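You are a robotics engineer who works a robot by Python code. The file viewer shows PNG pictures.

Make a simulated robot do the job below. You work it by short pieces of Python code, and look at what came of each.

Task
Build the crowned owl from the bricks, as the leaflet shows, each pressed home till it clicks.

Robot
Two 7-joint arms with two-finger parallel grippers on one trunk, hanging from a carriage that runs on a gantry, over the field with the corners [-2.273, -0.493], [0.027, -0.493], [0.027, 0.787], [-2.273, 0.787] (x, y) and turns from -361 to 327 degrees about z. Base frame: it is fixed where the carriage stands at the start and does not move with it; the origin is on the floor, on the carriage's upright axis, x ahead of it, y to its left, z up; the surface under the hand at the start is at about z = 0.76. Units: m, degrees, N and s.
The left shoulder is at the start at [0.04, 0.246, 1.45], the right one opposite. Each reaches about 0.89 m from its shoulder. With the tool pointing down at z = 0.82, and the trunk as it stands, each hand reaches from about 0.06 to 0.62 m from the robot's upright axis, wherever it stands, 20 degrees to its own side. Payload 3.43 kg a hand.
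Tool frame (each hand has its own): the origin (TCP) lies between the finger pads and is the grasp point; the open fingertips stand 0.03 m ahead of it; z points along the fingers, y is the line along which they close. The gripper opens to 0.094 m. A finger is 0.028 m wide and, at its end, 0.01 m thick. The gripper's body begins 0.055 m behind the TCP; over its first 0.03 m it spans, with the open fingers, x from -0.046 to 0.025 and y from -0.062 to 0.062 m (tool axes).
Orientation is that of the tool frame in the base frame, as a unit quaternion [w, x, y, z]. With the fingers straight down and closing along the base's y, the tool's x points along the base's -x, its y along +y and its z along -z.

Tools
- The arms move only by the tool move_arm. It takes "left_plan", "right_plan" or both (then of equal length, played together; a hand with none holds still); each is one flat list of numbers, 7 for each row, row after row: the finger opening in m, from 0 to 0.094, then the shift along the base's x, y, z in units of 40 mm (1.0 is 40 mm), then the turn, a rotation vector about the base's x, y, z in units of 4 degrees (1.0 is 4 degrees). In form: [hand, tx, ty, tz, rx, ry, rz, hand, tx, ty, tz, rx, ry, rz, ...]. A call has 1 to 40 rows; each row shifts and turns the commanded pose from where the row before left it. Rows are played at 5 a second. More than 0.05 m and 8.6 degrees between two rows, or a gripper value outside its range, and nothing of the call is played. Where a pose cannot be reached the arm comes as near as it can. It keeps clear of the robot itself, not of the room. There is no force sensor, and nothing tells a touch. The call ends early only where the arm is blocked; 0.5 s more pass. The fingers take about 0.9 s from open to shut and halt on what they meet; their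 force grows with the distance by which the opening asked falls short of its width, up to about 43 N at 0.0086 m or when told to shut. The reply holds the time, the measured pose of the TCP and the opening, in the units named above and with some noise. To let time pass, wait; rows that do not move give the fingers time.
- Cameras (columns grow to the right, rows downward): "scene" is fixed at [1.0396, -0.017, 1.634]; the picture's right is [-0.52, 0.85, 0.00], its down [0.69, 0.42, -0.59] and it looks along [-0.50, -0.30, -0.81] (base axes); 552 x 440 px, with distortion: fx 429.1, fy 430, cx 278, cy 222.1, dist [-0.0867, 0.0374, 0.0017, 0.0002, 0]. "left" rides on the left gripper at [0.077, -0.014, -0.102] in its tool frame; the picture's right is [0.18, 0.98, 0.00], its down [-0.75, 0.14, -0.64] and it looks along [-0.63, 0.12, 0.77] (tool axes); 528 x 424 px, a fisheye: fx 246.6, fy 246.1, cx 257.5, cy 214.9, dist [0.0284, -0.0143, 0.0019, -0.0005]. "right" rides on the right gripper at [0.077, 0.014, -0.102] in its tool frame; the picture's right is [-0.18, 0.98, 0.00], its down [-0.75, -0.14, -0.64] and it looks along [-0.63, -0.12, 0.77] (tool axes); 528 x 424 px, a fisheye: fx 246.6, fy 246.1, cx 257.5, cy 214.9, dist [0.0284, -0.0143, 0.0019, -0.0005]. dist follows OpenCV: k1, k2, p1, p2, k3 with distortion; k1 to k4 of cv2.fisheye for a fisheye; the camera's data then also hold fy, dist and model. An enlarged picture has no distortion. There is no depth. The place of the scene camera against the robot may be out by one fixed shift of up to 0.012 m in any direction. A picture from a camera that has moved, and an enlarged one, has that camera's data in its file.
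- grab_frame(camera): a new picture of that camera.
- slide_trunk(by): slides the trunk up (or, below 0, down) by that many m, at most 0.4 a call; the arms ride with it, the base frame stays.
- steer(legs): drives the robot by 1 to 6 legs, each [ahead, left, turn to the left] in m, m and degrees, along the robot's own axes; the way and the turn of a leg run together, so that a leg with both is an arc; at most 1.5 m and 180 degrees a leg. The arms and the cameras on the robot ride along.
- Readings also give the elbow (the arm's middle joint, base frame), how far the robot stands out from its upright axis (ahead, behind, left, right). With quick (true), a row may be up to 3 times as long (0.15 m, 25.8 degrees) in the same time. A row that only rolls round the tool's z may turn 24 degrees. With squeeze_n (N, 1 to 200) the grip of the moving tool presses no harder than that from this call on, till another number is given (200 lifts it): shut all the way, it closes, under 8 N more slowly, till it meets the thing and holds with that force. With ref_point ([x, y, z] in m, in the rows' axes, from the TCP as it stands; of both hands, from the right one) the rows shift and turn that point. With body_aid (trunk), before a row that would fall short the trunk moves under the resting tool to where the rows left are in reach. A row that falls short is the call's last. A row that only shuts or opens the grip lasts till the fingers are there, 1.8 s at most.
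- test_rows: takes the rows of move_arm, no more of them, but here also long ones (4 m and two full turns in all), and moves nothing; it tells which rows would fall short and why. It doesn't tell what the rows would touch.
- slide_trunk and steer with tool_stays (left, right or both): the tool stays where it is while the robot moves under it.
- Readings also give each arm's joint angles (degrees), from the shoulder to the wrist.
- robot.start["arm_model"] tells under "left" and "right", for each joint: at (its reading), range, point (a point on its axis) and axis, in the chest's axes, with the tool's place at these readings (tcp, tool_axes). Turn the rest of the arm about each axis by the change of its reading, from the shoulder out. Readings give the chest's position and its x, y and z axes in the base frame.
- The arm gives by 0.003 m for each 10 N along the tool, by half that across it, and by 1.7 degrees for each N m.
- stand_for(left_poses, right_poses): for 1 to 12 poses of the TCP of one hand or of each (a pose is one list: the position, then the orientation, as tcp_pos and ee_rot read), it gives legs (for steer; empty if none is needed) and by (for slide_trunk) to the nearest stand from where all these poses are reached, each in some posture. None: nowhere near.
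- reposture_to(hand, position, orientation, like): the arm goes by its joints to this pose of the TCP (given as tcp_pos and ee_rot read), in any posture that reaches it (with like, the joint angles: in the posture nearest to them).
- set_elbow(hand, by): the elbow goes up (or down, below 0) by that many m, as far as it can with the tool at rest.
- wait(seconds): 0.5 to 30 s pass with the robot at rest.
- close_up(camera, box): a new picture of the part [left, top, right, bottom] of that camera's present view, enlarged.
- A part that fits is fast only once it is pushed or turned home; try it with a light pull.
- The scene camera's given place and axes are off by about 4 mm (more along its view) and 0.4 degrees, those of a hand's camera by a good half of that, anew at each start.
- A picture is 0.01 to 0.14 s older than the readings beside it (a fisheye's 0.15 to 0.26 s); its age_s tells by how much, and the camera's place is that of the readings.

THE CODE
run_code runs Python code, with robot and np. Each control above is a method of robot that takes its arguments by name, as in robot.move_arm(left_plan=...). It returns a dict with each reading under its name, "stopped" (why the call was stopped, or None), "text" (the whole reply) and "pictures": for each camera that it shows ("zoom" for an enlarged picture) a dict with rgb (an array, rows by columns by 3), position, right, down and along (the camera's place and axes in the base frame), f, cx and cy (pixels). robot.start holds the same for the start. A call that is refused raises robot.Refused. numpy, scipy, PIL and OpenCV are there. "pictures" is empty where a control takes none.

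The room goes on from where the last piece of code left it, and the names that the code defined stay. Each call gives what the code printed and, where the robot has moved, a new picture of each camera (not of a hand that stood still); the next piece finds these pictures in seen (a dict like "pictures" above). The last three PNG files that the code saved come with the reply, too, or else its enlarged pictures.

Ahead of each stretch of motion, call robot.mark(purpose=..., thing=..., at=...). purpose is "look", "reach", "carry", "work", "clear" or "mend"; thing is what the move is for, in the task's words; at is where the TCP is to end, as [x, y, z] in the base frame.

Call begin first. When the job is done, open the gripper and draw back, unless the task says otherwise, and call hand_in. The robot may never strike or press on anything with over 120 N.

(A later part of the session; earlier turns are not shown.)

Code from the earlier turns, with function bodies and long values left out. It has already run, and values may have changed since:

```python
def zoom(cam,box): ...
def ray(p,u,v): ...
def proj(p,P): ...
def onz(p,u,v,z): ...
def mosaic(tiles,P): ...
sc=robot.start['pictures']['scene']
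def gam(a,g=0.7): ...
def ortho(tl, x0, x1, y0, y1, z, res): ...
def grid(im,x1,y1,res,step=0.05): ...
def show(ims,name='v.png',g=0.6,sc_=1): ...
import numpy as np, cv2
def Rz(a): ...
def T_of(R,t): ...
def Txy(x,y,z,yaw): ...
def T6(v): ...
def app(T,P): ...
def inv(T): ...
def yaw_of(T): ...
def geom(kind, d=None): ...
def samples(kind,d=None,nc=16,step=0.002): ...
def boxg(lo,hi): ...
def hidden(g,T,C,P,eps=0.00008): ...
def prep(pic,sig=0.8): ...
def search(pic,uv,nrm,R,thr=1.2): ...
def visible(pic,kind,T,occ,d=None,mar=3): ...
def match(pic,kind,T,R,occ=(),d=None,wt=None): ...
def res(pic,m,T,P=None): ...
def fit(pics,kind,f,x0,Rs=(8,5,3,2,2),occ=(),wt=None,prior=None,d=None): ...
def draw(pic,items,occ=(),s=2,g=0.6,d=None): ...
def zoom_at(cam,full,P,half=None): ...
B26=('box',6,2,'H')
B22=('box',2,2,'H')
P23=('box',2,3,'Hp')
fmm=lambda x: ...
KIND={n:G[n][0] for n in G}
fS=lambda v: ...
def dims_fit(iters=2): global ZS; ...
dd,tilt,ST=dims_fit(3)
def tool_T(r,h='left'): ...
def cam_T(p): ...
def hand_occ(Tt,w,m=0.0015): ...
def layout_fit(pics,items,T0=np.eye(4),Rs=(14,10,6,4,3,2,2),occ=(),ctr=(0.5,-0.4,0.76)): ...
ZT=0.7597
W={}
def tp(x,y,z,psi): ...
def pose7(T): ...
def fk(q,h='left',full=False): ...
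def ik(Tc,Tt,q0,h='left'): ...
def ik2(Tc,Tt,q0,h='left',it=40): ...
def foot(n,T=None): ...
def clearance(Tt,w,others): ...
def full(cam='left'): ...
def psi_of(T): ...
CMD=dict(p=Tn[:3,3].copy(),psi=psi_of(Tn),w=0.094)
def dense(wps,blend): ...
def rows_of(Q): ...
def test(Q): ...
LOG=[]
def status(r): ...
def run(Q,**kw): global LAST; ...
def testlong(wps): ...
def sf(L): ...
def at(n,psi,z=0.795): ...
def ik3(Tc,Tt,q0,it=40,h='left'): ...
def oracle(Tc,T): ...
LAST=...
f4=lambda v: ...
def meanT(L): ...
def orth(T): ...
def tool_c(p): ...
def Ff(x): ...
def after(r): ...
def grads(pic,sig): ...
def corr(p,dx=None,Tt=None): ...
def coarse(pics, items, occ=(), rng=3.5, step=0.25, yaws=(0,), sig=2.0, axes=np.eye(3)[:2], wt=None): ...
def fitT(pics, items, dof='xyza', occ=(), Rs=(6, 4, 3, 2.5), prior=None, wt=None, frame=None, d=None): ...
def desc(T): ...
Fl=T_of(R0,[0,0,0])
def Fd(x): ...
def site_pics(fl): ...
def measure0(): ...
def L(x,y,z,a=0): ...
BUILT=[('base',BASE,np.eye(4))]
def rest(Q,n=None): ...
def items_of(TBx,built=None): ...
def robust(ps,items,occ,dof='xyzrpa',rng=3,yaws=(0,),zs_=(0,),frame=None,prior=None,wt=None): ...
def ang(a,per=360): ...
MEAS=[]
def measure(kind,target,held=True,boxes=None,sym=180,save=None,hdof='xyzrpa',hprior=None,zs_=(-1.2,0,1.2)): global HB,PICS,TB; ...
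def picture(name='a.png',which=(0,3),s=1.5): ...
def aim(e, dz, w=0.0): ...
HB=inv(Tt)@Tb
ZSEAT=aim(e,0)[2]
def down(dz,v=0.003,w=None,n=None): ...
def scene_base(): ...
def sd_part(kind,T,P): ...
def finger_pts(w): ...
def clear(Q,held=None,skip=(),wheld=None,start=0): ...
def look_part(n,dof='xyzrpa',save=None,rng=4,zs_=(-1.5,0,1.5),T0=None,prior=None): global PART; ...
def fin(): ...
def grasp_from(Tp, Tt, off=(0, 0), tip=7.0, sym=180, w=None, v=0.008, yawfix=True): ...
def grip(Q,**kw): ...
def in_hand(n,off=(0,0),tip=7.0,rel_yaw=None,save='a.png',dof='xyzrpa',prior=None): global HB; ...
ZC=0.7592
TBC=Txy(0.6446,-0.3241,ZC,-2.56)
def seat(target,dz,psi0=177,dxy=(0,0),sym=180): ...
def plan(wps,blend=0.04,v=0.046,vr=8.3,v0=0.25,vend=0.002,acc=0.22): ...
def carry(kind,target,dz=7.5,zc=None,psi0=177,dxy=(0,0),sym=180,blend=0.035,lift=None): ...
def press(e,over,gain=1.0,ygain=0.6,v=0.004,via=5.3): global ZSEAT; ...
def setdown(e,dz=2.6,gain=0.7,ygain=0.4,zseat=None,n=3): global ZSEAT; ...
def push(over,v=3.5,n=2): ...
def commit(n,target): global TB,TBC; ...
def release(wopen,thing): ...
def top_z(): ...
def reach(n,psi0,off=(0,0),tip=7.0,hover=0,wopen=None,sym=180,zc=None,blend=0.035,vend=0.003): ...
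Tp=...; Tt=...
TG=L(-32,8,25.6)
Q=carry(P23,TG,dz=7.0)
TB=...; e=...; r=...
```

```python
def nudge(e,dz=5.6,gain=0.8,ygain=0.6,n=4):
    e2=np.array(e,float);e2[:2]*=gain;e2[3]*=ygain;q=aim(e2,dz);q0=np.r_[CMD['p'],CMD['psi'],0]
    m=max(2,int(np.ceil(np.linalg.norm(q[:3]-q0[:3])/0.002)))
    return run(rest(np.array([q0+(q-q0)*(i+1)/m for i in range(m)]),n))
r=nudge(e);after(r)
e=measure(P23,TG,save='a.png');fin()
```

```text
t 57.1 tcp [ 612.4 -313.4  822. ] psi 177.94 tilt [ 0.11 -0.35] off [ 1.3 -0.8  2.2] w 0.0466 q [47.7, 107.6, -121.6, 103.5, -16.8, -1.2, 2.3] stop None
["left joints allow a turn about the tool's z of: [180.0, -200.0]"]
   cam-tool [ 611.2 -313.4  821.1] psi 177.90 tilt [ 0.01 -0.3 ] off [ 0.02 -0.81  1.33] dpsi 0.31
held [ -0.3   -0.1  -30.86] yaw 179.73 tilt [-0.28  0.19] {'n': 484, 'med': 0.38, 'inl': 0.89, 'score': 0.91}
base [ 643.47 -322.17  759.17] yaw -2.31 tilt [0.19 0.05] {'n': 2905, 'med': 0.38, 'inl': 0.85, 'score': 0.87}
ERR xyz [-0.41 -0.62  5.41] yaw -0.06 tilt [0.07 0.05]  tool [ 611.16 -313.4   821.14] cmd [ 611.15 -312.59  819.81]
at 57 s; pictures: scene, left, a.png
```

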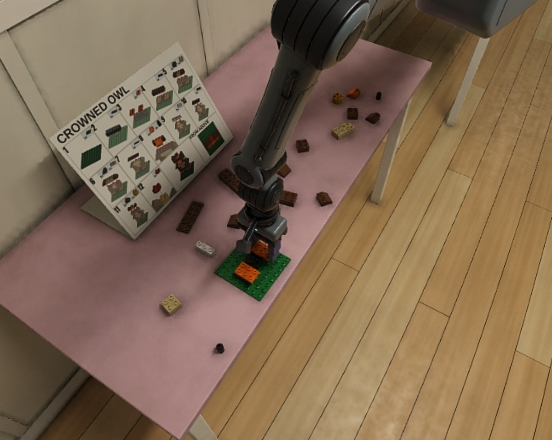

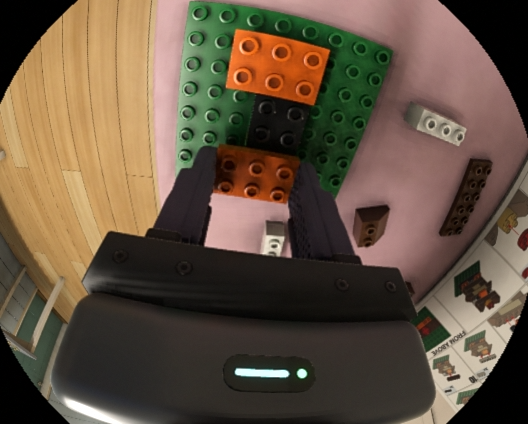

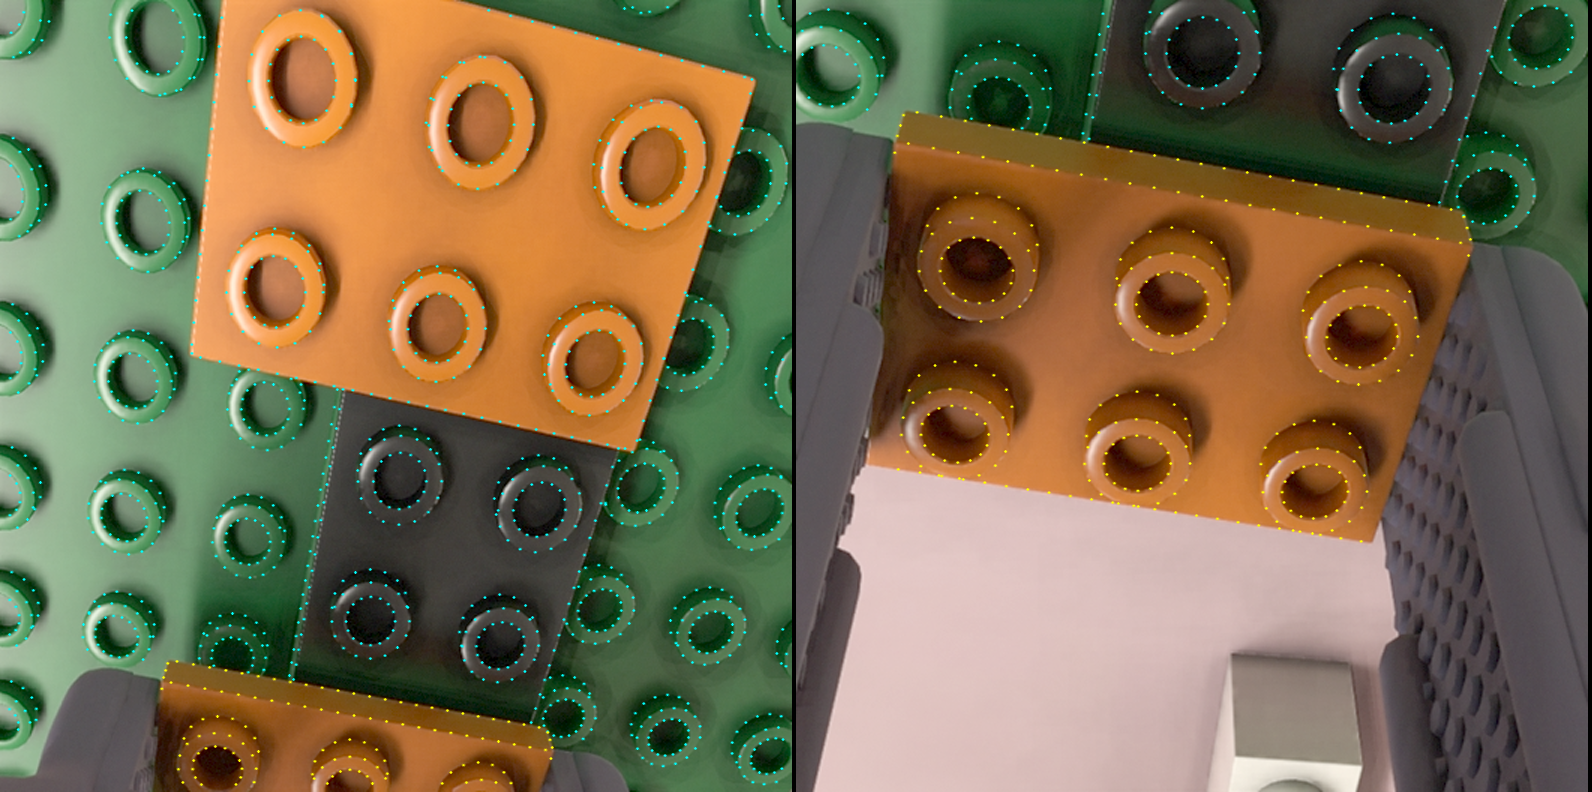

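```python
def entered(e): return e[2]<3.95 and np.hypot(e[0],e[1])<0.45
robot.mark(purpose='work',thing='orange 2x3 plate',at=aim(e,0)[:3].tolist())
r=setdown(e,gain=0.85);after(r)
e=measure(P23,TG,zs_=(-1,0.5))
if entered(e):
    r=push(7.0,n=3);after(r)
    e=measure(P23,TG,zs_=(-1,0.5))
picture();fin()
```

```text
t 58.6 tcp [ 612.9 -312.9  819.1] psi 177.71 tilt [-0.01 -0.46] off [ 1.4 -0.8  2.1] w 0.0466 q [47.6, 107.2, -122.1, 103.1, -16.1, -1.1, 2.4] stop None
["left joints allow a turn about the tool's z of: [180.0, -200.0]"]
   cam-tool [ 612.  -311.3  818.7] psi 177.82 tilt [-0.02 -0.35] off [0.47 0.79 1.69] dpsi 0.21
held [ -0.3   -0.1  -30.88] yaw 179.73 tilt [-0.29  0.18] {'n': 484, 'med': 0.38, 'inl': 0.88, 'score': 0.91}
base [ 643.9  -320.73  758.97] yaw -2.40 tilt [0.13 0.03] {'n': 2825, 'med': 0.36, 'inl': 0.84, 'score': 0.88}
ERR xyz [-0.05  0.    3.18] yaw -0.05 tilt [0.16 0.14]  tool [ 611.99 -311.28  818.7 ] cmd [ 611.52 -312.07  817.  ]
t 59.9 tcp [ 612.3 -312.9  816.5] psi 177.71 tilt [-0.12 -0.46] off [ 0.8 -0.8  9.1] w 0.0466 q [47.5, 106.5, -122.6, 102.6, -15.4, -1.0, 2.7] stop None
["left joints allow a turn about the tool's z of: [180.0, -200.0]"]
   cam-tool [ 612.3 -311.7  815.7] psi 177.87 tilt [-0.1  -0.35] off [0.83 0.33 8.31] dpsi 0.25
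held [ -0.24  -0.09 -30.94] yaw 179.72 tilt [-0.32  0.17] {'n': 480, 'med': 0.33, 'inl': 0.88, 'score': 0.91}
base [ 644.19 -321.15  759.21] yaw -2.35 tilt [0.13 0.04] {'n': 2733, 'med': 0.36, 'inl': 0.83, 'score': 0.88}
ERR xyz [-0.07 -0.03 -0.1 ] yaw -0.07 tilt [0.29 0.14]  tool [ 612.35 -311.74  815.71] cmd [ 611.52 -312.07  807.4 ]
at 60 s; pictures: scene, left, a.png
```

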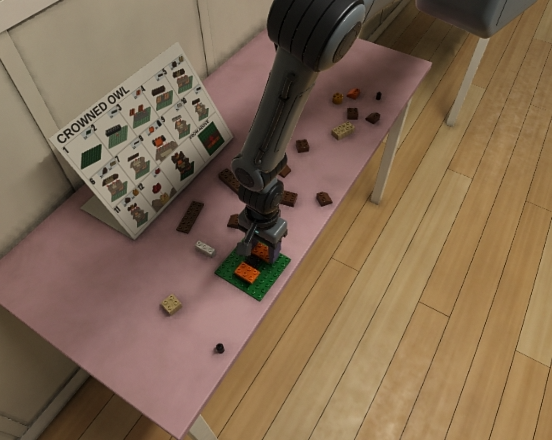

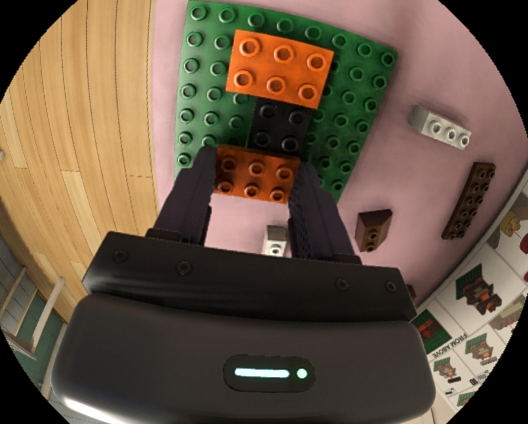

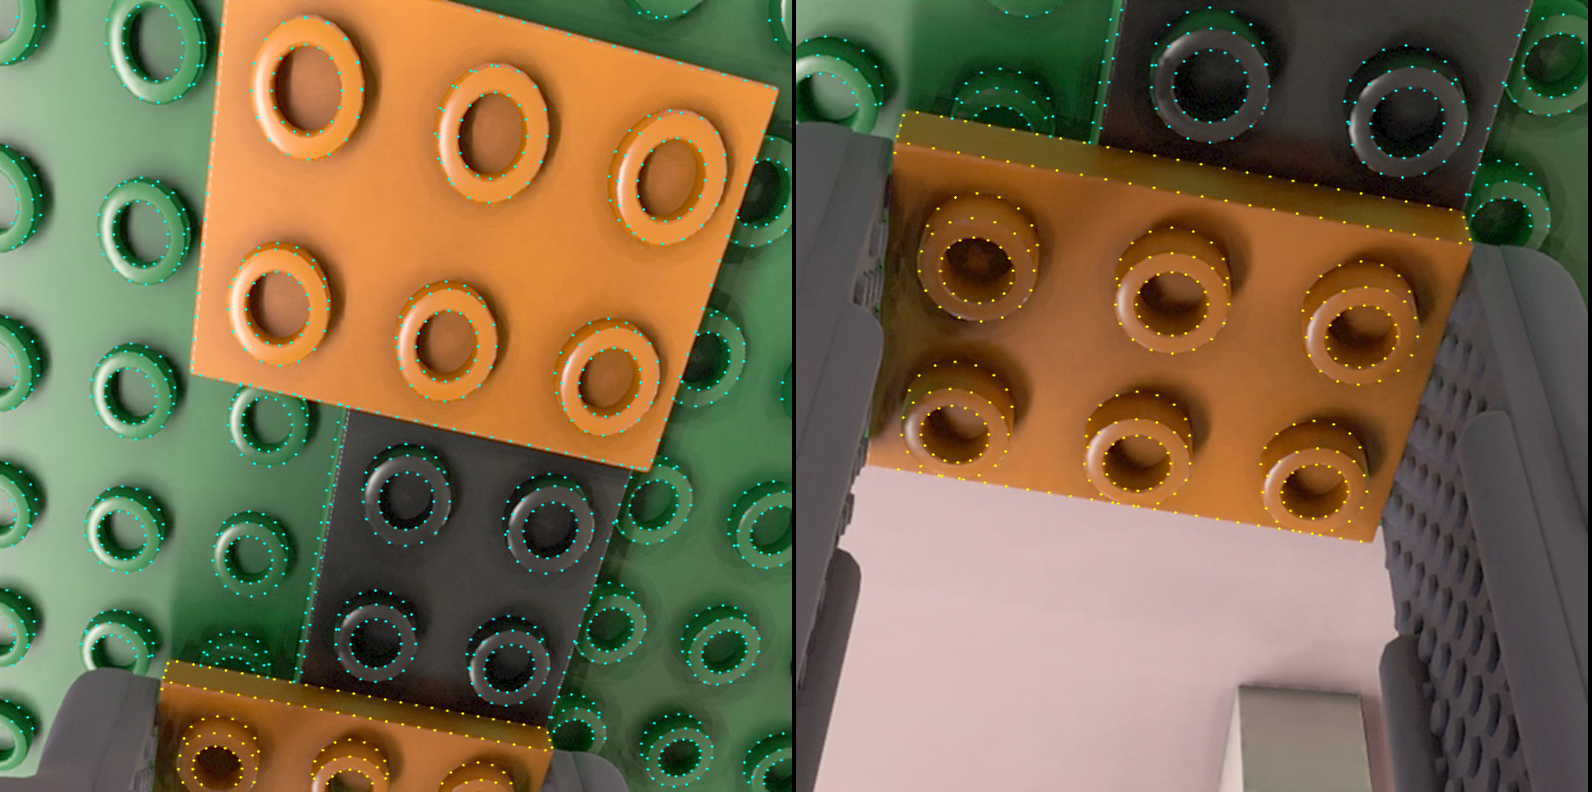

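```python
def commit(n,target):
    global TBC,TB,ZC
    BUILT.append((n,KIND[n],target))
    T=tp(*CMD['p'][:2],ZSEAT,CMD['psi'])@HB;yw=yaw_of(TB)
    c=T[:3,3]-Rz(yw)@target[:3,3];ZC=0.5*(ZC+c[2]);TBC=Txy(c[0],c[1],ZC,yw);TB=TB.copy();print('base in cmd',(c*1e3).round(2),round(yw,2))
SB=ST['base'].copy()
def scene_model(save='s.png',dof='xya'):
    global SB
    z=zoom_at('scene',sc,app(SB,[0,0,(top_z()-ZC)*0.45]),half=None if top_z()-ZC<0.06 else 54)
    its=items_of(SB);b=coarse([z],its,[(geom(k),T) for k,T in its],rng=4,step=0.4,sig=1.0,yaws=(-0.6,0,0.6));SB=b[1]@SB
    G,i=fitT([z],items_of(SB),dof,Rs=(3,2,2));SB=G@SB;d=SB[:3,3]-ST['base'][:3,3]
    print('scene: base moved',(d*1e3).round(2),'yaw %.2f'%(yaw_of(SB)-yaw_of(ST['base'])),'->',((W['base'][:3,3]+d)*1e3).round(1),{k:i[k] for k in('n','med','inl')})
    its=items_of(SB)
    if save: show([draw(z,its[1:],occ=[(geom(k),T) for k,T in its],s=2,g=0.6),cv2.resize(gam(z['rgb'],0.6),None,fx=2,fy=2,interpolation=cv2.INTER_CUBIC)],save,g=1)
    return z
commit('or2',TG)
r=release(0.060,'orange 2x3 plate')
Q=reach('brA',102.6,tip=7,wopen=0.050)
robot.mark(purpose='reach',thing='brown 2x6 brick',at=Q[-1,:3].tolist())
if 'every row' in test(Q):
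    r=grip(Q);after(r)
    in_hand('brA',tip=7)
    scene_model();fin()
```

```text
base in cmd [ 643.41 -321.29  757.86] -2.35
t 61.0 tcp [ 612.9 -311.9  814.2] psi 177.82 tilt [-0.23  0.12] off [1.4 0.2 0.3] w 0.06 q [47.3, 106.3, -122.2, 102.4, -16.0, -0.9, 2.8] stop None
["left joints allow a turn about the tool's z of: [180.0, -200.0]"]
clear [(9.3, 'f', 'brA', 11.9), (13.1, 'f', 'or2', 1.5), (22.5, 'f', 'blk', 1.5), (28.6, 'f', 'w2', 13.9), (32.8, 'f', 'sl3', 13.9)]
14 rows: every row is in reach
t 64.6 tcp [ 442.  -378.1  796.7] psi 102.91 tilt [ 0.02 -0.16] off [2.7 2.  1.2] w 0.0303 q [38.6, 92.2, -103.5, 117.1, -27.2, -22.8, -52.8] stop None
["left joints allow a turn about the tool's z of: [120.0, -220.0]"]
   cam-tool [ 441.3 -378.1  797.1] psi 103.00 tilt [-0.09 -0.09] off [1.98 1.98 1.6 ] dpsi 0.10
brA [ 441.4  -378.65  759.69] yaw -77.79 tilt [ 0.42 -0.02] {'n': 575, 'med': 0.29, 'inl': 0.86, 'score': 0.83, 'sd': [0.06, 0.07, 0.08, 3.08, 1.4, 0.62]} 
   vs map [ 2.1  1.4 -0. ]  in tool [-5.100e-01 -2.000e-02 -3.744e+01] yaw 179.21 tilt [-0.18 -0.3 ]
scene: base moved [-0.35  2.86 -0.  ] yaw 0.57 -> [ 644.  -322.2  759.7] {'n': 3188, 'med': 0.17, 'inl': 0.95}
at 65 s; pictures: scene, left, a.png
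```

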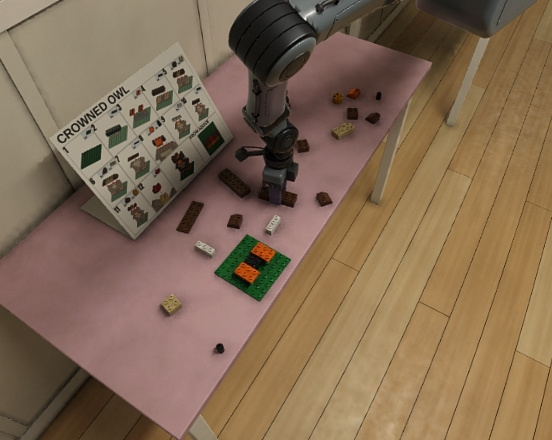

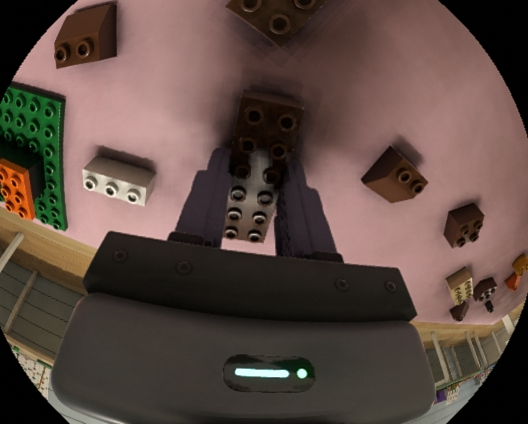

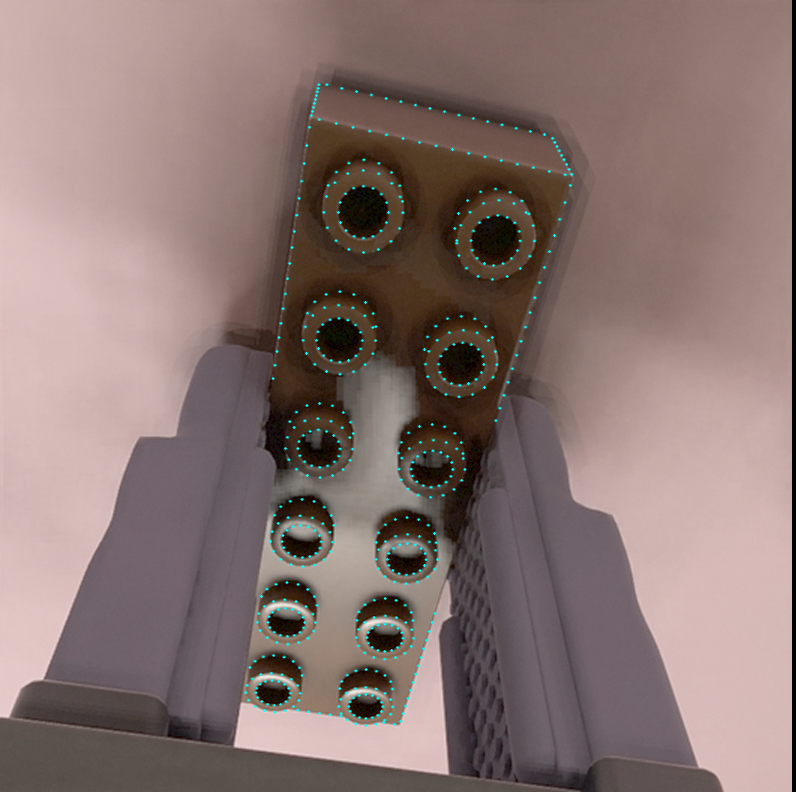

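```python
def place(kind,target,over,thing,sym=180,psi0=177,dxy=(0,0),dz=7.0,boxes=None,zc=None,lift=None,**mk):
    global TB,e
    robot.mark(purpose='carry',thing=thing,at=seat(target,0,psi0,sym=sym)[:3].tolist())
    Q=carry(kind,target,dz=dz,psi0=psi0,dxy=dxy,sym=sym,zc=zc,lift=lift)
    if 'every row' not in test(Q): return False
    r=run(rest(Q,5));after(r);TB=Txy(*TB[:2,3],ZT,yaw_of(TB))
    e=measure(kind,target,sym=sym,boxes=boxes,zs_=(-1.5,0,1.5),**mk)
    return finish(kind,target,over,thing,sym,boxes,**mk)
def sane():
    return MQ[0]['inl']>0.68 and MQ[1]['inl']>0.68
def finish(kind,target,over,thing,sym=180,boxes=None,**mk):
    global e
    M=lambda:measure(kind,target,sym=sym,boxes=boxes,zs_=(-1,0.5),**mk)
    for it in range(3):
        if not sane() or np.hypot(e[0],e[1])>7 or abs(e[3])>6: print('STOP: odd measurement');picture();return False
        if np.hypot(e[0],e[1])+abs(np.radians(e[3]))*geom(kind)['a']*1e3*0.6<1.0: break
        r=nudge(e,gain=0.8 if it==0 else 0.9,ygain=0.7 if abs(e[3])<1 else 0.9);after(r);e=M()
    robot.mark(purpose='work',thing=thing,at=aim(e,0)[:3].tolist())
    r=setdown(e,gain=0.8);after(r);e=M()
    if not(entered(e) and sane()): print('NOT ENTERED');picture();return False
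    r=push(over,n=3);after(r);e=M();picture()
    print('SEATED' if abs(e[2])<0.3 else 'NOT HOME');return abs(e[2])<0.3
def measure(kind,target,held=True,boxes=None,sym=180,save=None,hdof='xyzrpa',hprior=None,zs_=(-1.2,0,1.2)):
    global HB,TB,PICS,MQ
    fl=full();Tt=tool_c(fl)
    zs=[zoom('left',b) for b in(boxes or([200,40,330,170],[100,40,230,170],[290,60,420,190],[205,130,315,240]))];ps=[corr(z) for z in zs]
    occ=hand_occ(Tt,LAST['left_grip_width'],0.001);Tb=Tt@HB
    G,i1=robust(ps,[(kind,Tb)],occ+[(geom(k),T) for k,T in items_of(TB) if T[2,3]>Tb[2,3]-0.012],hdof,rng=1.5,prior=hprior,zs_=(0,1.2));Tb=G@Tb;HB=inv(Tt)@Tb
    oc2=occ+[(geom(kind),Tb)]
    G,i2=robust(ps,items_of(TB),oc2,zs_=zs_,rng=3.9);TB=G@TB
    E=inv(TB@target)@Tb;rel=inv(TB)@Tb
    e=np.r_[(rel[:3,3]-target[:3,3])*1e3,ang(yaw_of(E),sym)];MQ=(i1,i2)
    print('   held',desc(inv(Tt@Fl)@Tb),[i1[k] for k in('n','med','inl','score')],'| base',desc(TB),[i2[k] for k in('n','med','inl','score')])
    print('ERR xyz',e[:3].round(2),'yaw %.2f'%e[3],'tilt',np.degrees(rel[:2,2]).round(2),'cmd',(CMD['p']*1e3).round(2))
    MEAS.append(dict(cmd=dict(CMD),Tt=Tt,TB=TB.copy(),HB=HB.copy(),e=e));PICS=(ps,occ,Tb,kind)
    if save: picture(save)
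    return e
np.set_printoptions(suppress=True)
TG=L(0,0,32.0)
ok=place(B26,TG,10.5,'brown 2x6 brick');fin()
```

```text
clear [(3.1, 'h', 'or1', 15.0), (3.7, 'h', 'or2', 15.0), (8.9, 'h', 'blk', 15.0), (10.4, 'f', 'or2', 15.0), (12.1, 'f', 'or1', 15.0)]
15 rows: every row is in reach
t 68.7 tcp [ 642.9 -323.   834.9] psi 178.17 tilt [-0.11  0.12] off [-0.  -1.7 -0.1] w 0.0303 q [49.2, 109.2, -119.6, 99.1, -20.8, 3.9, 0.4] stop None
["left joints allow a turn about the tool's z of: [180.0, -210.0]"]
   cam-tool [ 643.8 -321.3  834.3] psi 178.32 tilt [0.03 0.07] off [ 0.88 -0.   -0.63] dpsi -0.12
   held [ -0.61   0.01 -37.26] yaw 179.33 tilt [-0.11 -0.33] [726, 0.29, 0.89, 0.91] | base [ 644.87 -321.16  758.28] yaw -2.27 tilt [0.   0.12] [2432, 0.3, 0.88, 0.9]
ERR xyz [-0.45 -0.21  6.8 ] yaw -0.08 tilt [0.08 0.14] cmd [ 642.9  -321.29  834.98]
t 70.2 tcp [ 644.2 -320.5  834.8] psi 178.17 tilt [-0.   -0.11] off [0.9 0.6 4. ] w 0.0303 q [49.2, 108.8, -120.3, 98.9, -20.0, 3.8, 0.5] stop None
["left joints allow a turn about the tool's z of: [180.0, -210.0]"]
   cam-tool [ 644.4 -319.6  832.4] psi 178.29 tilt [ 0.14 -0.07] off [1.1  1.53 1.65] dpsi -0.19
   held [ -0.63   0.02 -37.24] yaw 179.36 tilt [-0.1  -0.35] [727, 0.29, 0.89, 0.91] | base [ 645.05 -320.99  758.9 ] yaw -2.30 tilt [0.01 0.12] [2471, 0.32, 0.88, 0.88]
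ERR xyz [-0.02  1.22  4.28] yaw -0.05 tilt [-0.06  0.3 ] cmd [ 643.27 -321.14  830.77]
NOT ENTERED
at 70 s; pictures: scene, left, a.png
```

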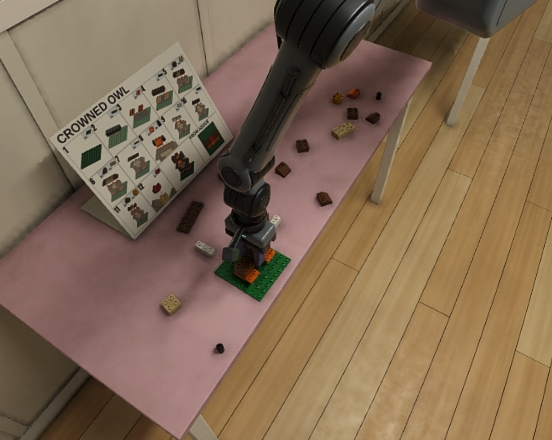

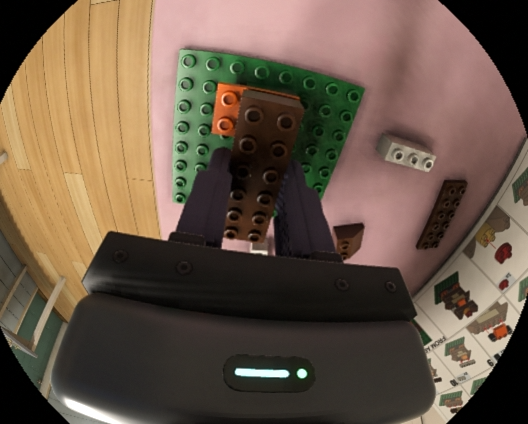

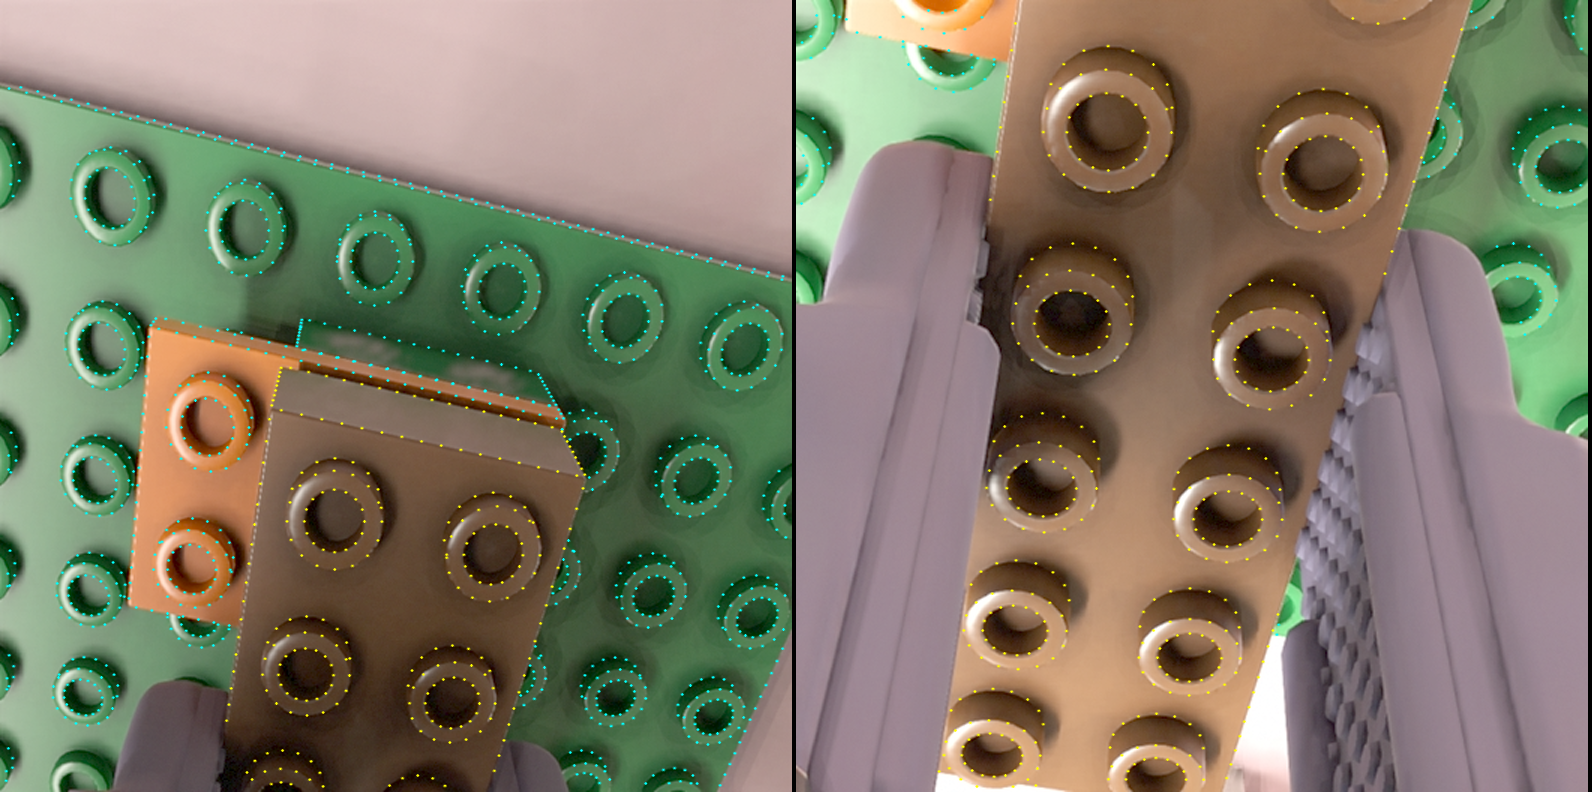

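```python
def slide(e,gain=0.9,ygain=0.6,ease=0.8):
    e2=np.array(e,float);e2[:2]*=gain;e2[3]*=ygain;q=aim(e2,0);q0=np.r_[CMD['p'],CMD['psi'],0];q[2]=q0[2];up=np.r_[0,0,ease/1e3,0,0]
    return run(rest(np.array([q0+(q-q0)*0.33+up,q0+(q-q0)*0.67+up,q+up,q]),3))
r=slide(e);after(r)
e=measure(B26,TG,zs_=(-1,0.5))
if entered(e) and sane():
    r=push(10.5,n=3);after(r);e=measure(B26,TG,zs_=(-1,0.5))
picture();fin()
```

```text
t 71.8 tcp [ 644.2 -322.   831.6] psi 178.17 tilt [0.   0.11] off [1.  0.2 0.8] w 0.0303 q [50.8, 109.1, -120.8, 98.9, -21.3, 3.7, 0.1] stop None
["left joints allow a turn about the tool's z of: [180.0, -210.0]"]
   cam-tool [ 644.2 -321.3  831.7] psi 178.29 tilt [ 0.1 -0. ] off [0.96 0.94 0.89] dpsi -0.21
   held [ -0.61  -0.   -37.25] yaw 179.39 tilt [-0.11 -0.3 ] [728, 0.27, 0.89, 0.91] | base [ 644.74 -321.35  758.77] yaw -2.31 tilt [-0.    0.19] [2425, 0.31, 0.88, 0.87]
ERR xyz [ 0.14 -0.08  3.64] yaw -0.01 tilt [0.01 0.11] cmd [ 643.24 -322.24  830.77]
t 73.2 tcp [ 643.2 -321.9  829. ] psi 178.17 tilt [-0.11  0.  ] off [-0.   0.3 11.3] w 0.0303 q [50.7, 108.4, -121.5, 98.4, -20.3, 3.9, 0.4] stop None
["left joints allow a turn about the tool's z of: [180.0, -210.0]"]
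   cam-tool [ 643.4 -321.8  828.8] psi 178.28 tilt [-0.13 -0.07] off [ 0.15  0.43 11.12] dpsi -0.22
   held [ -0.65  -0.02 -37.2 ] yaw 179.48 tilt [ 0.02 -0.27] [730, 0.29, 0.89, 0.91] | base [ 643.72 -321.86  759.48] yaw -2.26 tilt [0.14 0.19] [2414, 0.31, 0.88, 0.88]
ERR xyz [ 0.17 -0.09  0.11] yaw 0.02 tilt [-0.02  0.15] cmd [ 643.24 -322.24  817.67]
at 73 s; pictures: scene, left, a.png
```

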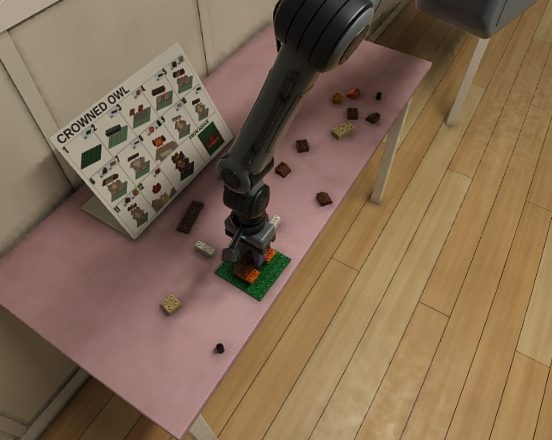

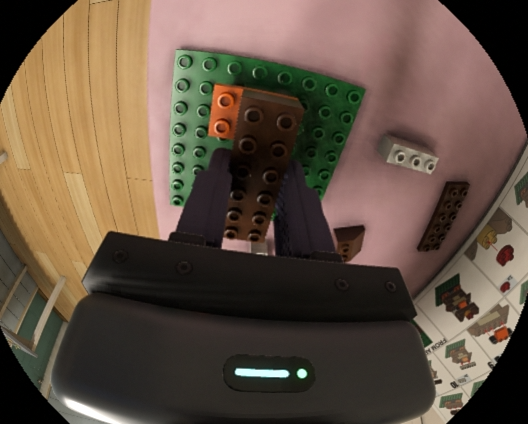

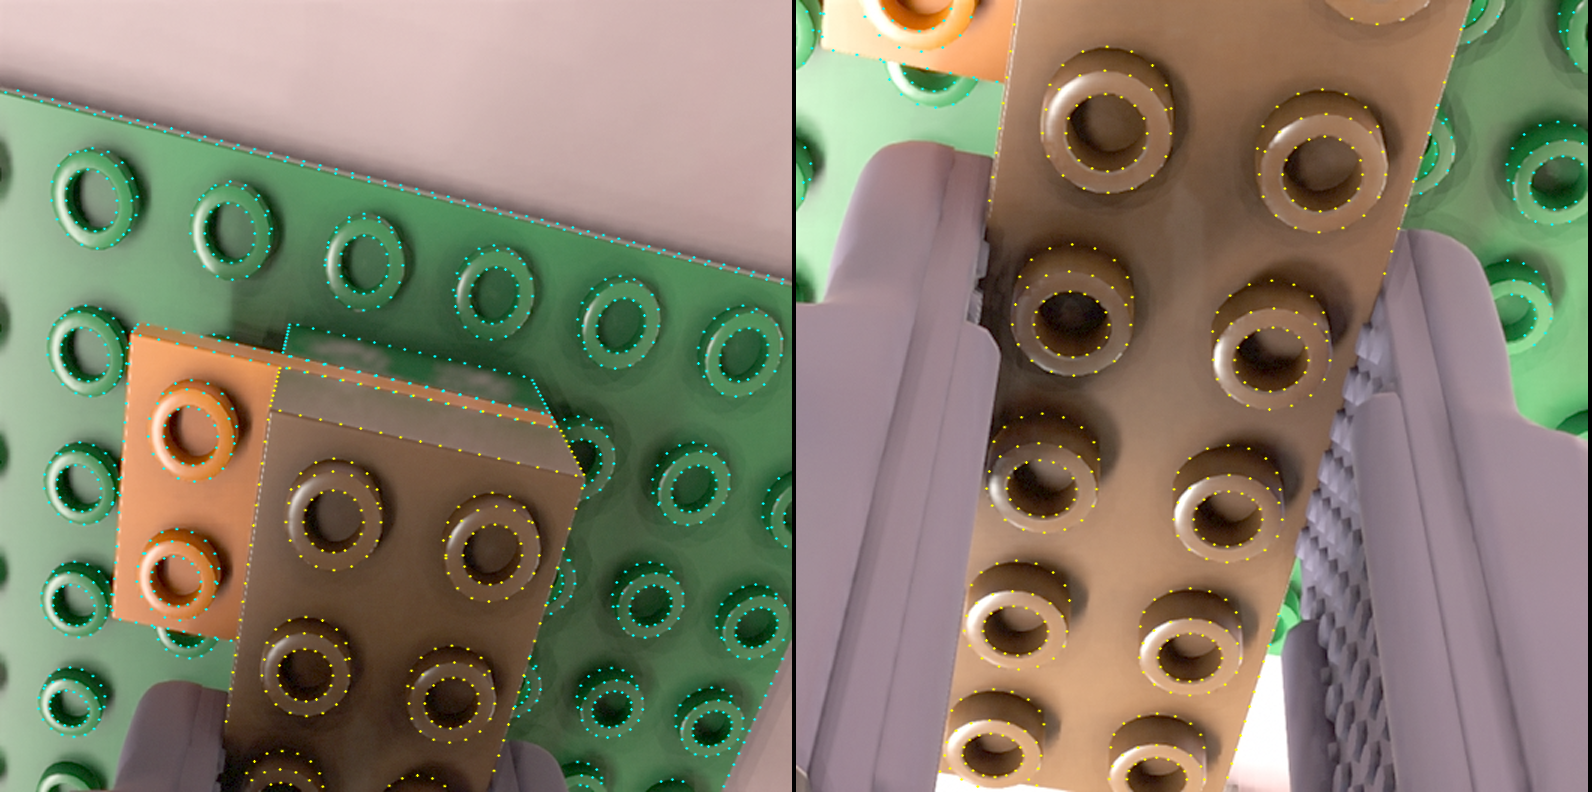

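```python
def pull(kind,target,up=1.3,**mk):
    global TB
    z0=TB[2,3];T0=TB.copy()
    r=push(-up,v=6,n=3);after(r);TB=T_of(np.eye(3),[0,0,up/1e3])@TB
    e=measure(kind,target,zs_=(-1,0.5),**mk);print('pull: model rose about %.1f mm, gap %.2f'%((TB[2,3]-z0)*1e3,e[2]));TB[2,3]=z0;return e
def release(wopen,thing):
    robot.mark(purpose='clear',thing=thing,at=[*map(float,CMD['p'][:2]),float(ZSEAT+0.05)])
    p=CMD['p'];a=CMD['psi'];z=ZSEAT-0.0007;zm=(p[2]+z)/2
    return run([[p[0],p[1],zm,a,0],[p[0],p[1],z,a,0],[p[0],p[1],z,a,wopen]])
e=pull(B26,TG)
if abs(e[2])<0.35:
    commit('brA',TG)
    r=release(0.046,'brown 2x6 brick')
    Q=reach('t22',165,tip=7,wopen=0.048);test(Q)
```

```text
t 74.3 tcp [ 644.3 -324.3  829.8] psi 178.17 tilt [0.   0.11] off [ 1.1 -2.1  0.3] w 0.0302 q [50.4, 108.7, -120.8, 98.6, -20.8, 3.8, 0.3] stop None
["left joints allow a turn about the tool's z of: [180.0, -210.0]"]
   cam-tool [ 642.4 -321.2  830.7] psi 178.26 tilt [ 0.01 -0.01] off [-0.81  1.07  1.21] dpsi -0.24
   held [ -0.65  -0.   -37.2 ] yaw 179.50 tilt [ 0.03 -0.29] [730, 0.29, 0.89, 0.91] | base [ 642.96 -321.14  761.35] yaw -2.26 tilt [-0.05  0.09] [2413, 0.31, 0.88, 0.87]
ERR xyz [ 0.16 -0.1   0.13] yaw 0.02 tilt [0.01 0.21] cmd [ 643.24 -322.24  829.47]
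pull: model rose about 1.9 mm, gap 0.13
base in cmd [ 643.89 -322.25  758.97] -2.26
t 75.4 tcp [ 643.1 -321.7  828.4] psi 178.17 tilt [ 0. -0.] off [-0.1  0.5  0.9] w 0.0464 q [50.4, 108.4, -121.1, 98.3, -20.3, 3.8, 0.5] stop None
["left joints allow a turn about the tool's z of: [180.0, -210.0]"]
clear [(8.3, 'f', 't22', 8.9), (10.0, 'f', 'brA', 1.5), (27.1, 'f', 'or1', 1.5), (29.6, 'f', 'or2', 1.5), (34.1, 'f', 'blk', 1.5)]
11 rows: every row is in reach
at 75 s; pictures: scene, left, 412_zoom.png, 413_zoom.png, 414_zoom.png
```

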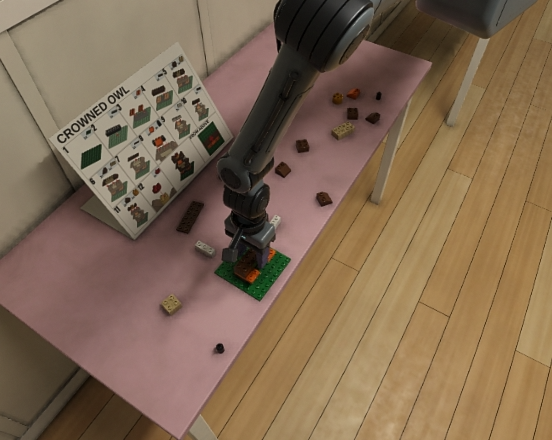

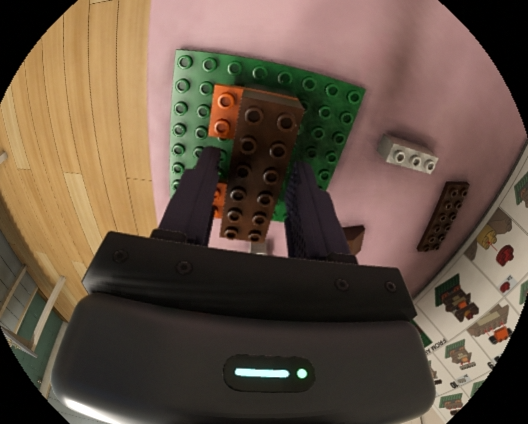

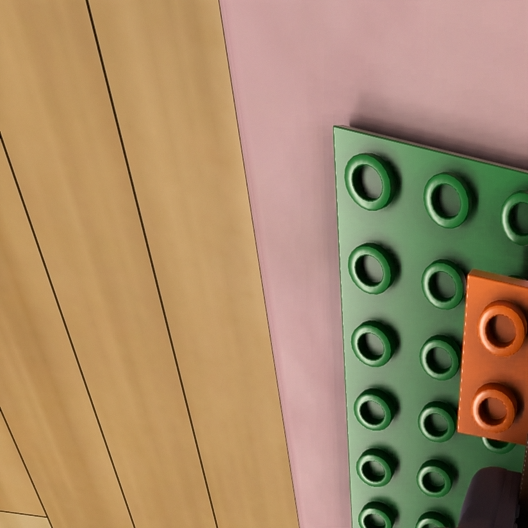

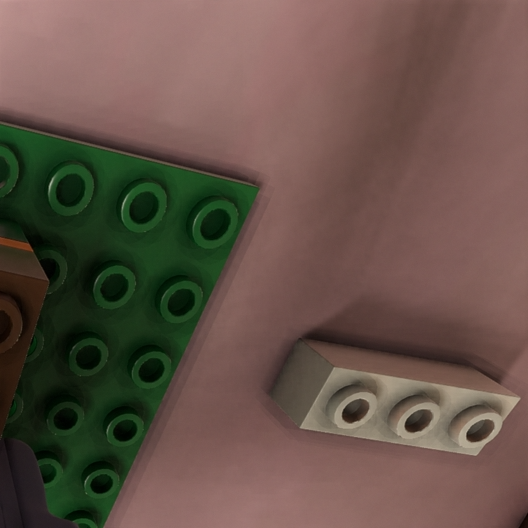

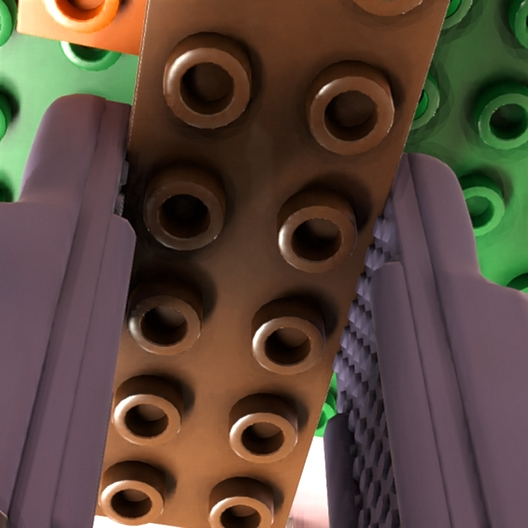

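```python
robot.mark(purpose='reach',thing='tan 2x2 brick',at=Q[-1,:3].tolist())
r=grip(Q);after(r)
in_hand('t22',tip=7)
scene_model();fin()
```

```text
t 78.5 tcp [ 821.2 -418.   795.8] psi 165.52 tilt [-0.21  0.14] off [ 0.6 -0.2  0. ] w 0.0305 q [25.2, 77.5, -112.2, 34.4, -5.0, 44.2, 0.5] stop None
["left joints allow a turn about the tool's z of: [210.0, -200.0]"]
   cam-tool [ 820.8 -416.9  796.3] psi 165.62 tilt [0.05 0.05] off [0.27 0.93 0.59] dpsi -0.10
t22 [ 821.56 -416.87  759.98] yaw -14.45 tilt [0.05 0.01] {'n': 223, 'med': 0.47, 'inl': 0.78, 'score': 0.82, 'sd': [0.08, 0.06, 0.11, 2.68, 1.87, 1.91]} 
   vs map [1.  1.  0.3]  in tool [ -0.68  -0.18 -36.36] yaw 179.93 tilt [-0.08 -0.08]
scene: base moved [-1.    2.76  0.  ] yaw 0.66 -> [ 643.3 -322.3  759.7] {'n': 3121, 'med': 0.18, 'inl': 0.96}
at 79 s; pictures: scene, left, a.png
```

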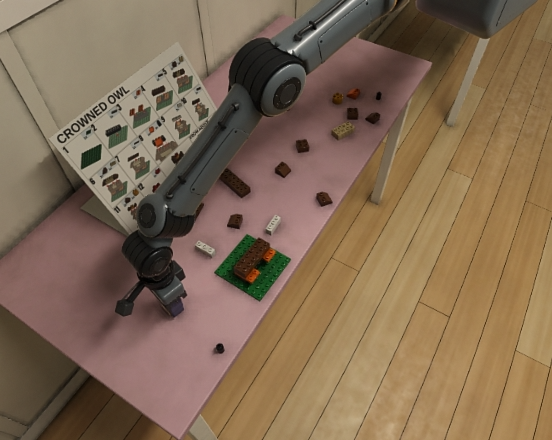

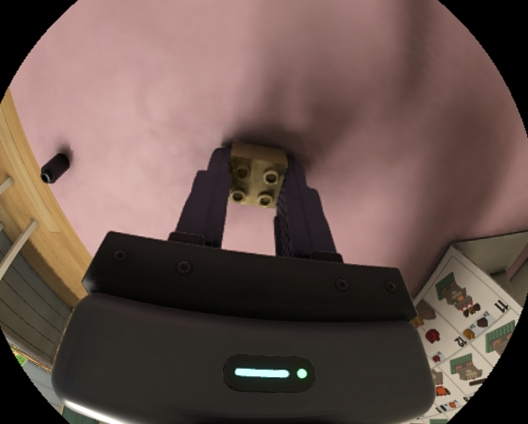

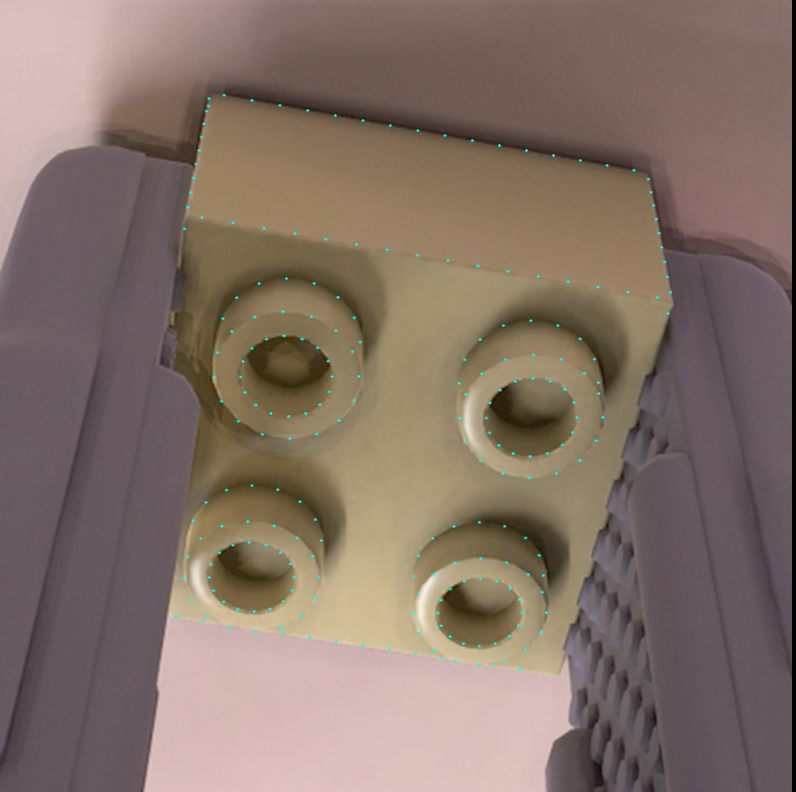

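```python
def finish(kind,target,over,thing,sym=180,boxes=None,first=True,**mk):
    global e
    M=lambda:measure(kind,target,sym=sym,boxes=boxes,zs_=(-1,0.5),**mk)
    odd=lambda:not sane() or np.hypot(e[0],e[1])>7 or abs(e[3])>8
    for it in range(3):
        if odd(): print('STOP: odd measurement');picture();return False
        if (it>0 or not first) and np.hypot(e[0],e[1])+abs(np.radians(e[3]))*geom(kind)['a']*1e3*0.6<1.2: break
        r=nudge(e,dz=min(5.7,e[2]),gain=0.8 if it==0 else 0.9,ygain=0.7 if abs(e[3])<1 else 0.9,n=3);after(r);e=M()
    robot.mark(purpose='work',thing=thing,at=aim(e,0)[:3].tolist())
    r=setdown(e,gain=0.8);after(r);e=M()
    for it in range(2):
        if entered(e) or odd() or np.hypot(e[0],e[1])<0.45: break
        r=slide(e);after(r);e=M()
    if not(entered(e) and sane()): print('NOT ENTERED');picture();return False
    r=push(over,n=3);after(r);e=M();picture()
    print('SEATED' if abs(e[2])<0.3 else 'NOT HOME');return abs(e[2])<0.3
def status(r):
    T=tool_T(r);print('t',r['clock'],'off',((T[:3,3]-CMD['p'])*1e3).round(1),'w',r['left_grip_width'],'q',[round(v) for v in r['left_joint angles']],'' if r['stopped'] is None else 'STOP '+str(r['stopped']))
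def run(Q,**kw):
    global LAST
    Q=np.atleast_2d(np.array(Q,float))
    r=robot.move_arm(left_plan=rows_of(Q),**kw)
    CMD.update(p=Q[-1,:3].copy(),psi=Q[-1,3],w=Q[-1,4]);LAST=r;LOG.append((dict(CMD),{k:v for k,v in r.items() if k!='pictures'}));status(r)
    extra=[l for l in r['text'].split('\n') if not any(l.startswith(k) for k in('clock','left_','right_','trunk travel','robot x','stands out','chest','left joints allow'))]
    if extra: print(extra)
    if r['stopped'] or np.linalg.norm(tool_T(r)[:3,3]-CMD['p'])>0.02: raise RuntimeError('move ended short: '+r['text'])
    return r
def after(r):
    p=r['pictures'].get('left') or full();return p,tool_c(p)
TG=L(0,0,51.2)
ok=place(B22,TG,7.5,'tan 2x2 brick',dz=8);fin()
```

```text
clear [(3.8, 'h', 'brA', 11.0), (9.7, 'f', 'brA', 11.0), (22.6, 'h', 'or1', 11.0), (23.0, 'h', 'or2', 11.0), (28.9, 'h', 'blk', 11.0)]
11 rows: every row is in reach
t 81.8 off [0.5 1.1 0.7] w 0.0305 q [57, 114, -120, 102, -28, 3, -4] 
   held [ -0.94  -0.18 -36.04] yaw -179.98 tilt [-0.01 -0.06] [300, 0.4, 0.83, 0.85] | base [ 643.53 -322.97  759.6 ] yaw -2.20 tilt [0.23 0.12] [3442, 0.31, 0.89, 0.87]
ERR xyz [-0.    1.62  8.02] yaw 0.15 tilt [-0.31 -0.07] cmd [ 643.2  -322.4   854.32]
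t 82.9 off [0.1 1.8 0.6] w 0.0305 q [57, 114, -120, 101, -28, 3, -3] 
   held [ -0.95  -0.2  -36.03] yaw 180.00 tilt [-0.03 -0.03] [302, 0.38, 0.83, 0.84] | base [ 644.42 -321.86  759.6 ] yaw -2.23 tilt [ 0.16 -0.  ] [3356, 0.31, 0.89, 0.89]
ERR xyz [ 0.22 -0.07  6.02] yaw 0.12 tilt [-0.3  -0.12] cmd [ 643.15 -323.7   851.99]
t 84.4 off [0.4 0.3 1.7] w 0.0305 q [57, 113, -121, 101, -28, 3, -3] 
   held [ -0.93  -0.22 -36.04] yaw 179.97 tilt [-0.03  0.01] [301, 0.39, 0.82, 0.85] | base [ 642.55 -322.73  758.69] yaw -2.26 tilt [0.16 0.06] [3301, 0.31, 0.89, 0.88]
ERR xyz [0.27 0.15 3.5 ] yaw 0.08 tilt [-0.28 -0.33] cmd [ 642.98 -323.63  848.57]
t 85.7 off [0.8 1.  9.2] w 0.0305 q [57, 113, -122, 100, -27, 3, -3] 
   held [ -0.84  -0.2  -36.09] yaw 179.98 tilt [-0.16 -0.04] [301, 0.43, 0.81, 0.84] | base [ 644.16 -322.01  758.77] yaw -2.23 tilt [0.27 0.08] [3243, 0.33, 0.89, 0.87]
ERR xyz [0.21 0.16 0.48] yaw 0.06 tilt [ 0.09 -0.14] cmd [ 642.98 -323.63  838.47]
NOT HOME
at 86 s; pictures: scene, left, a.png
```

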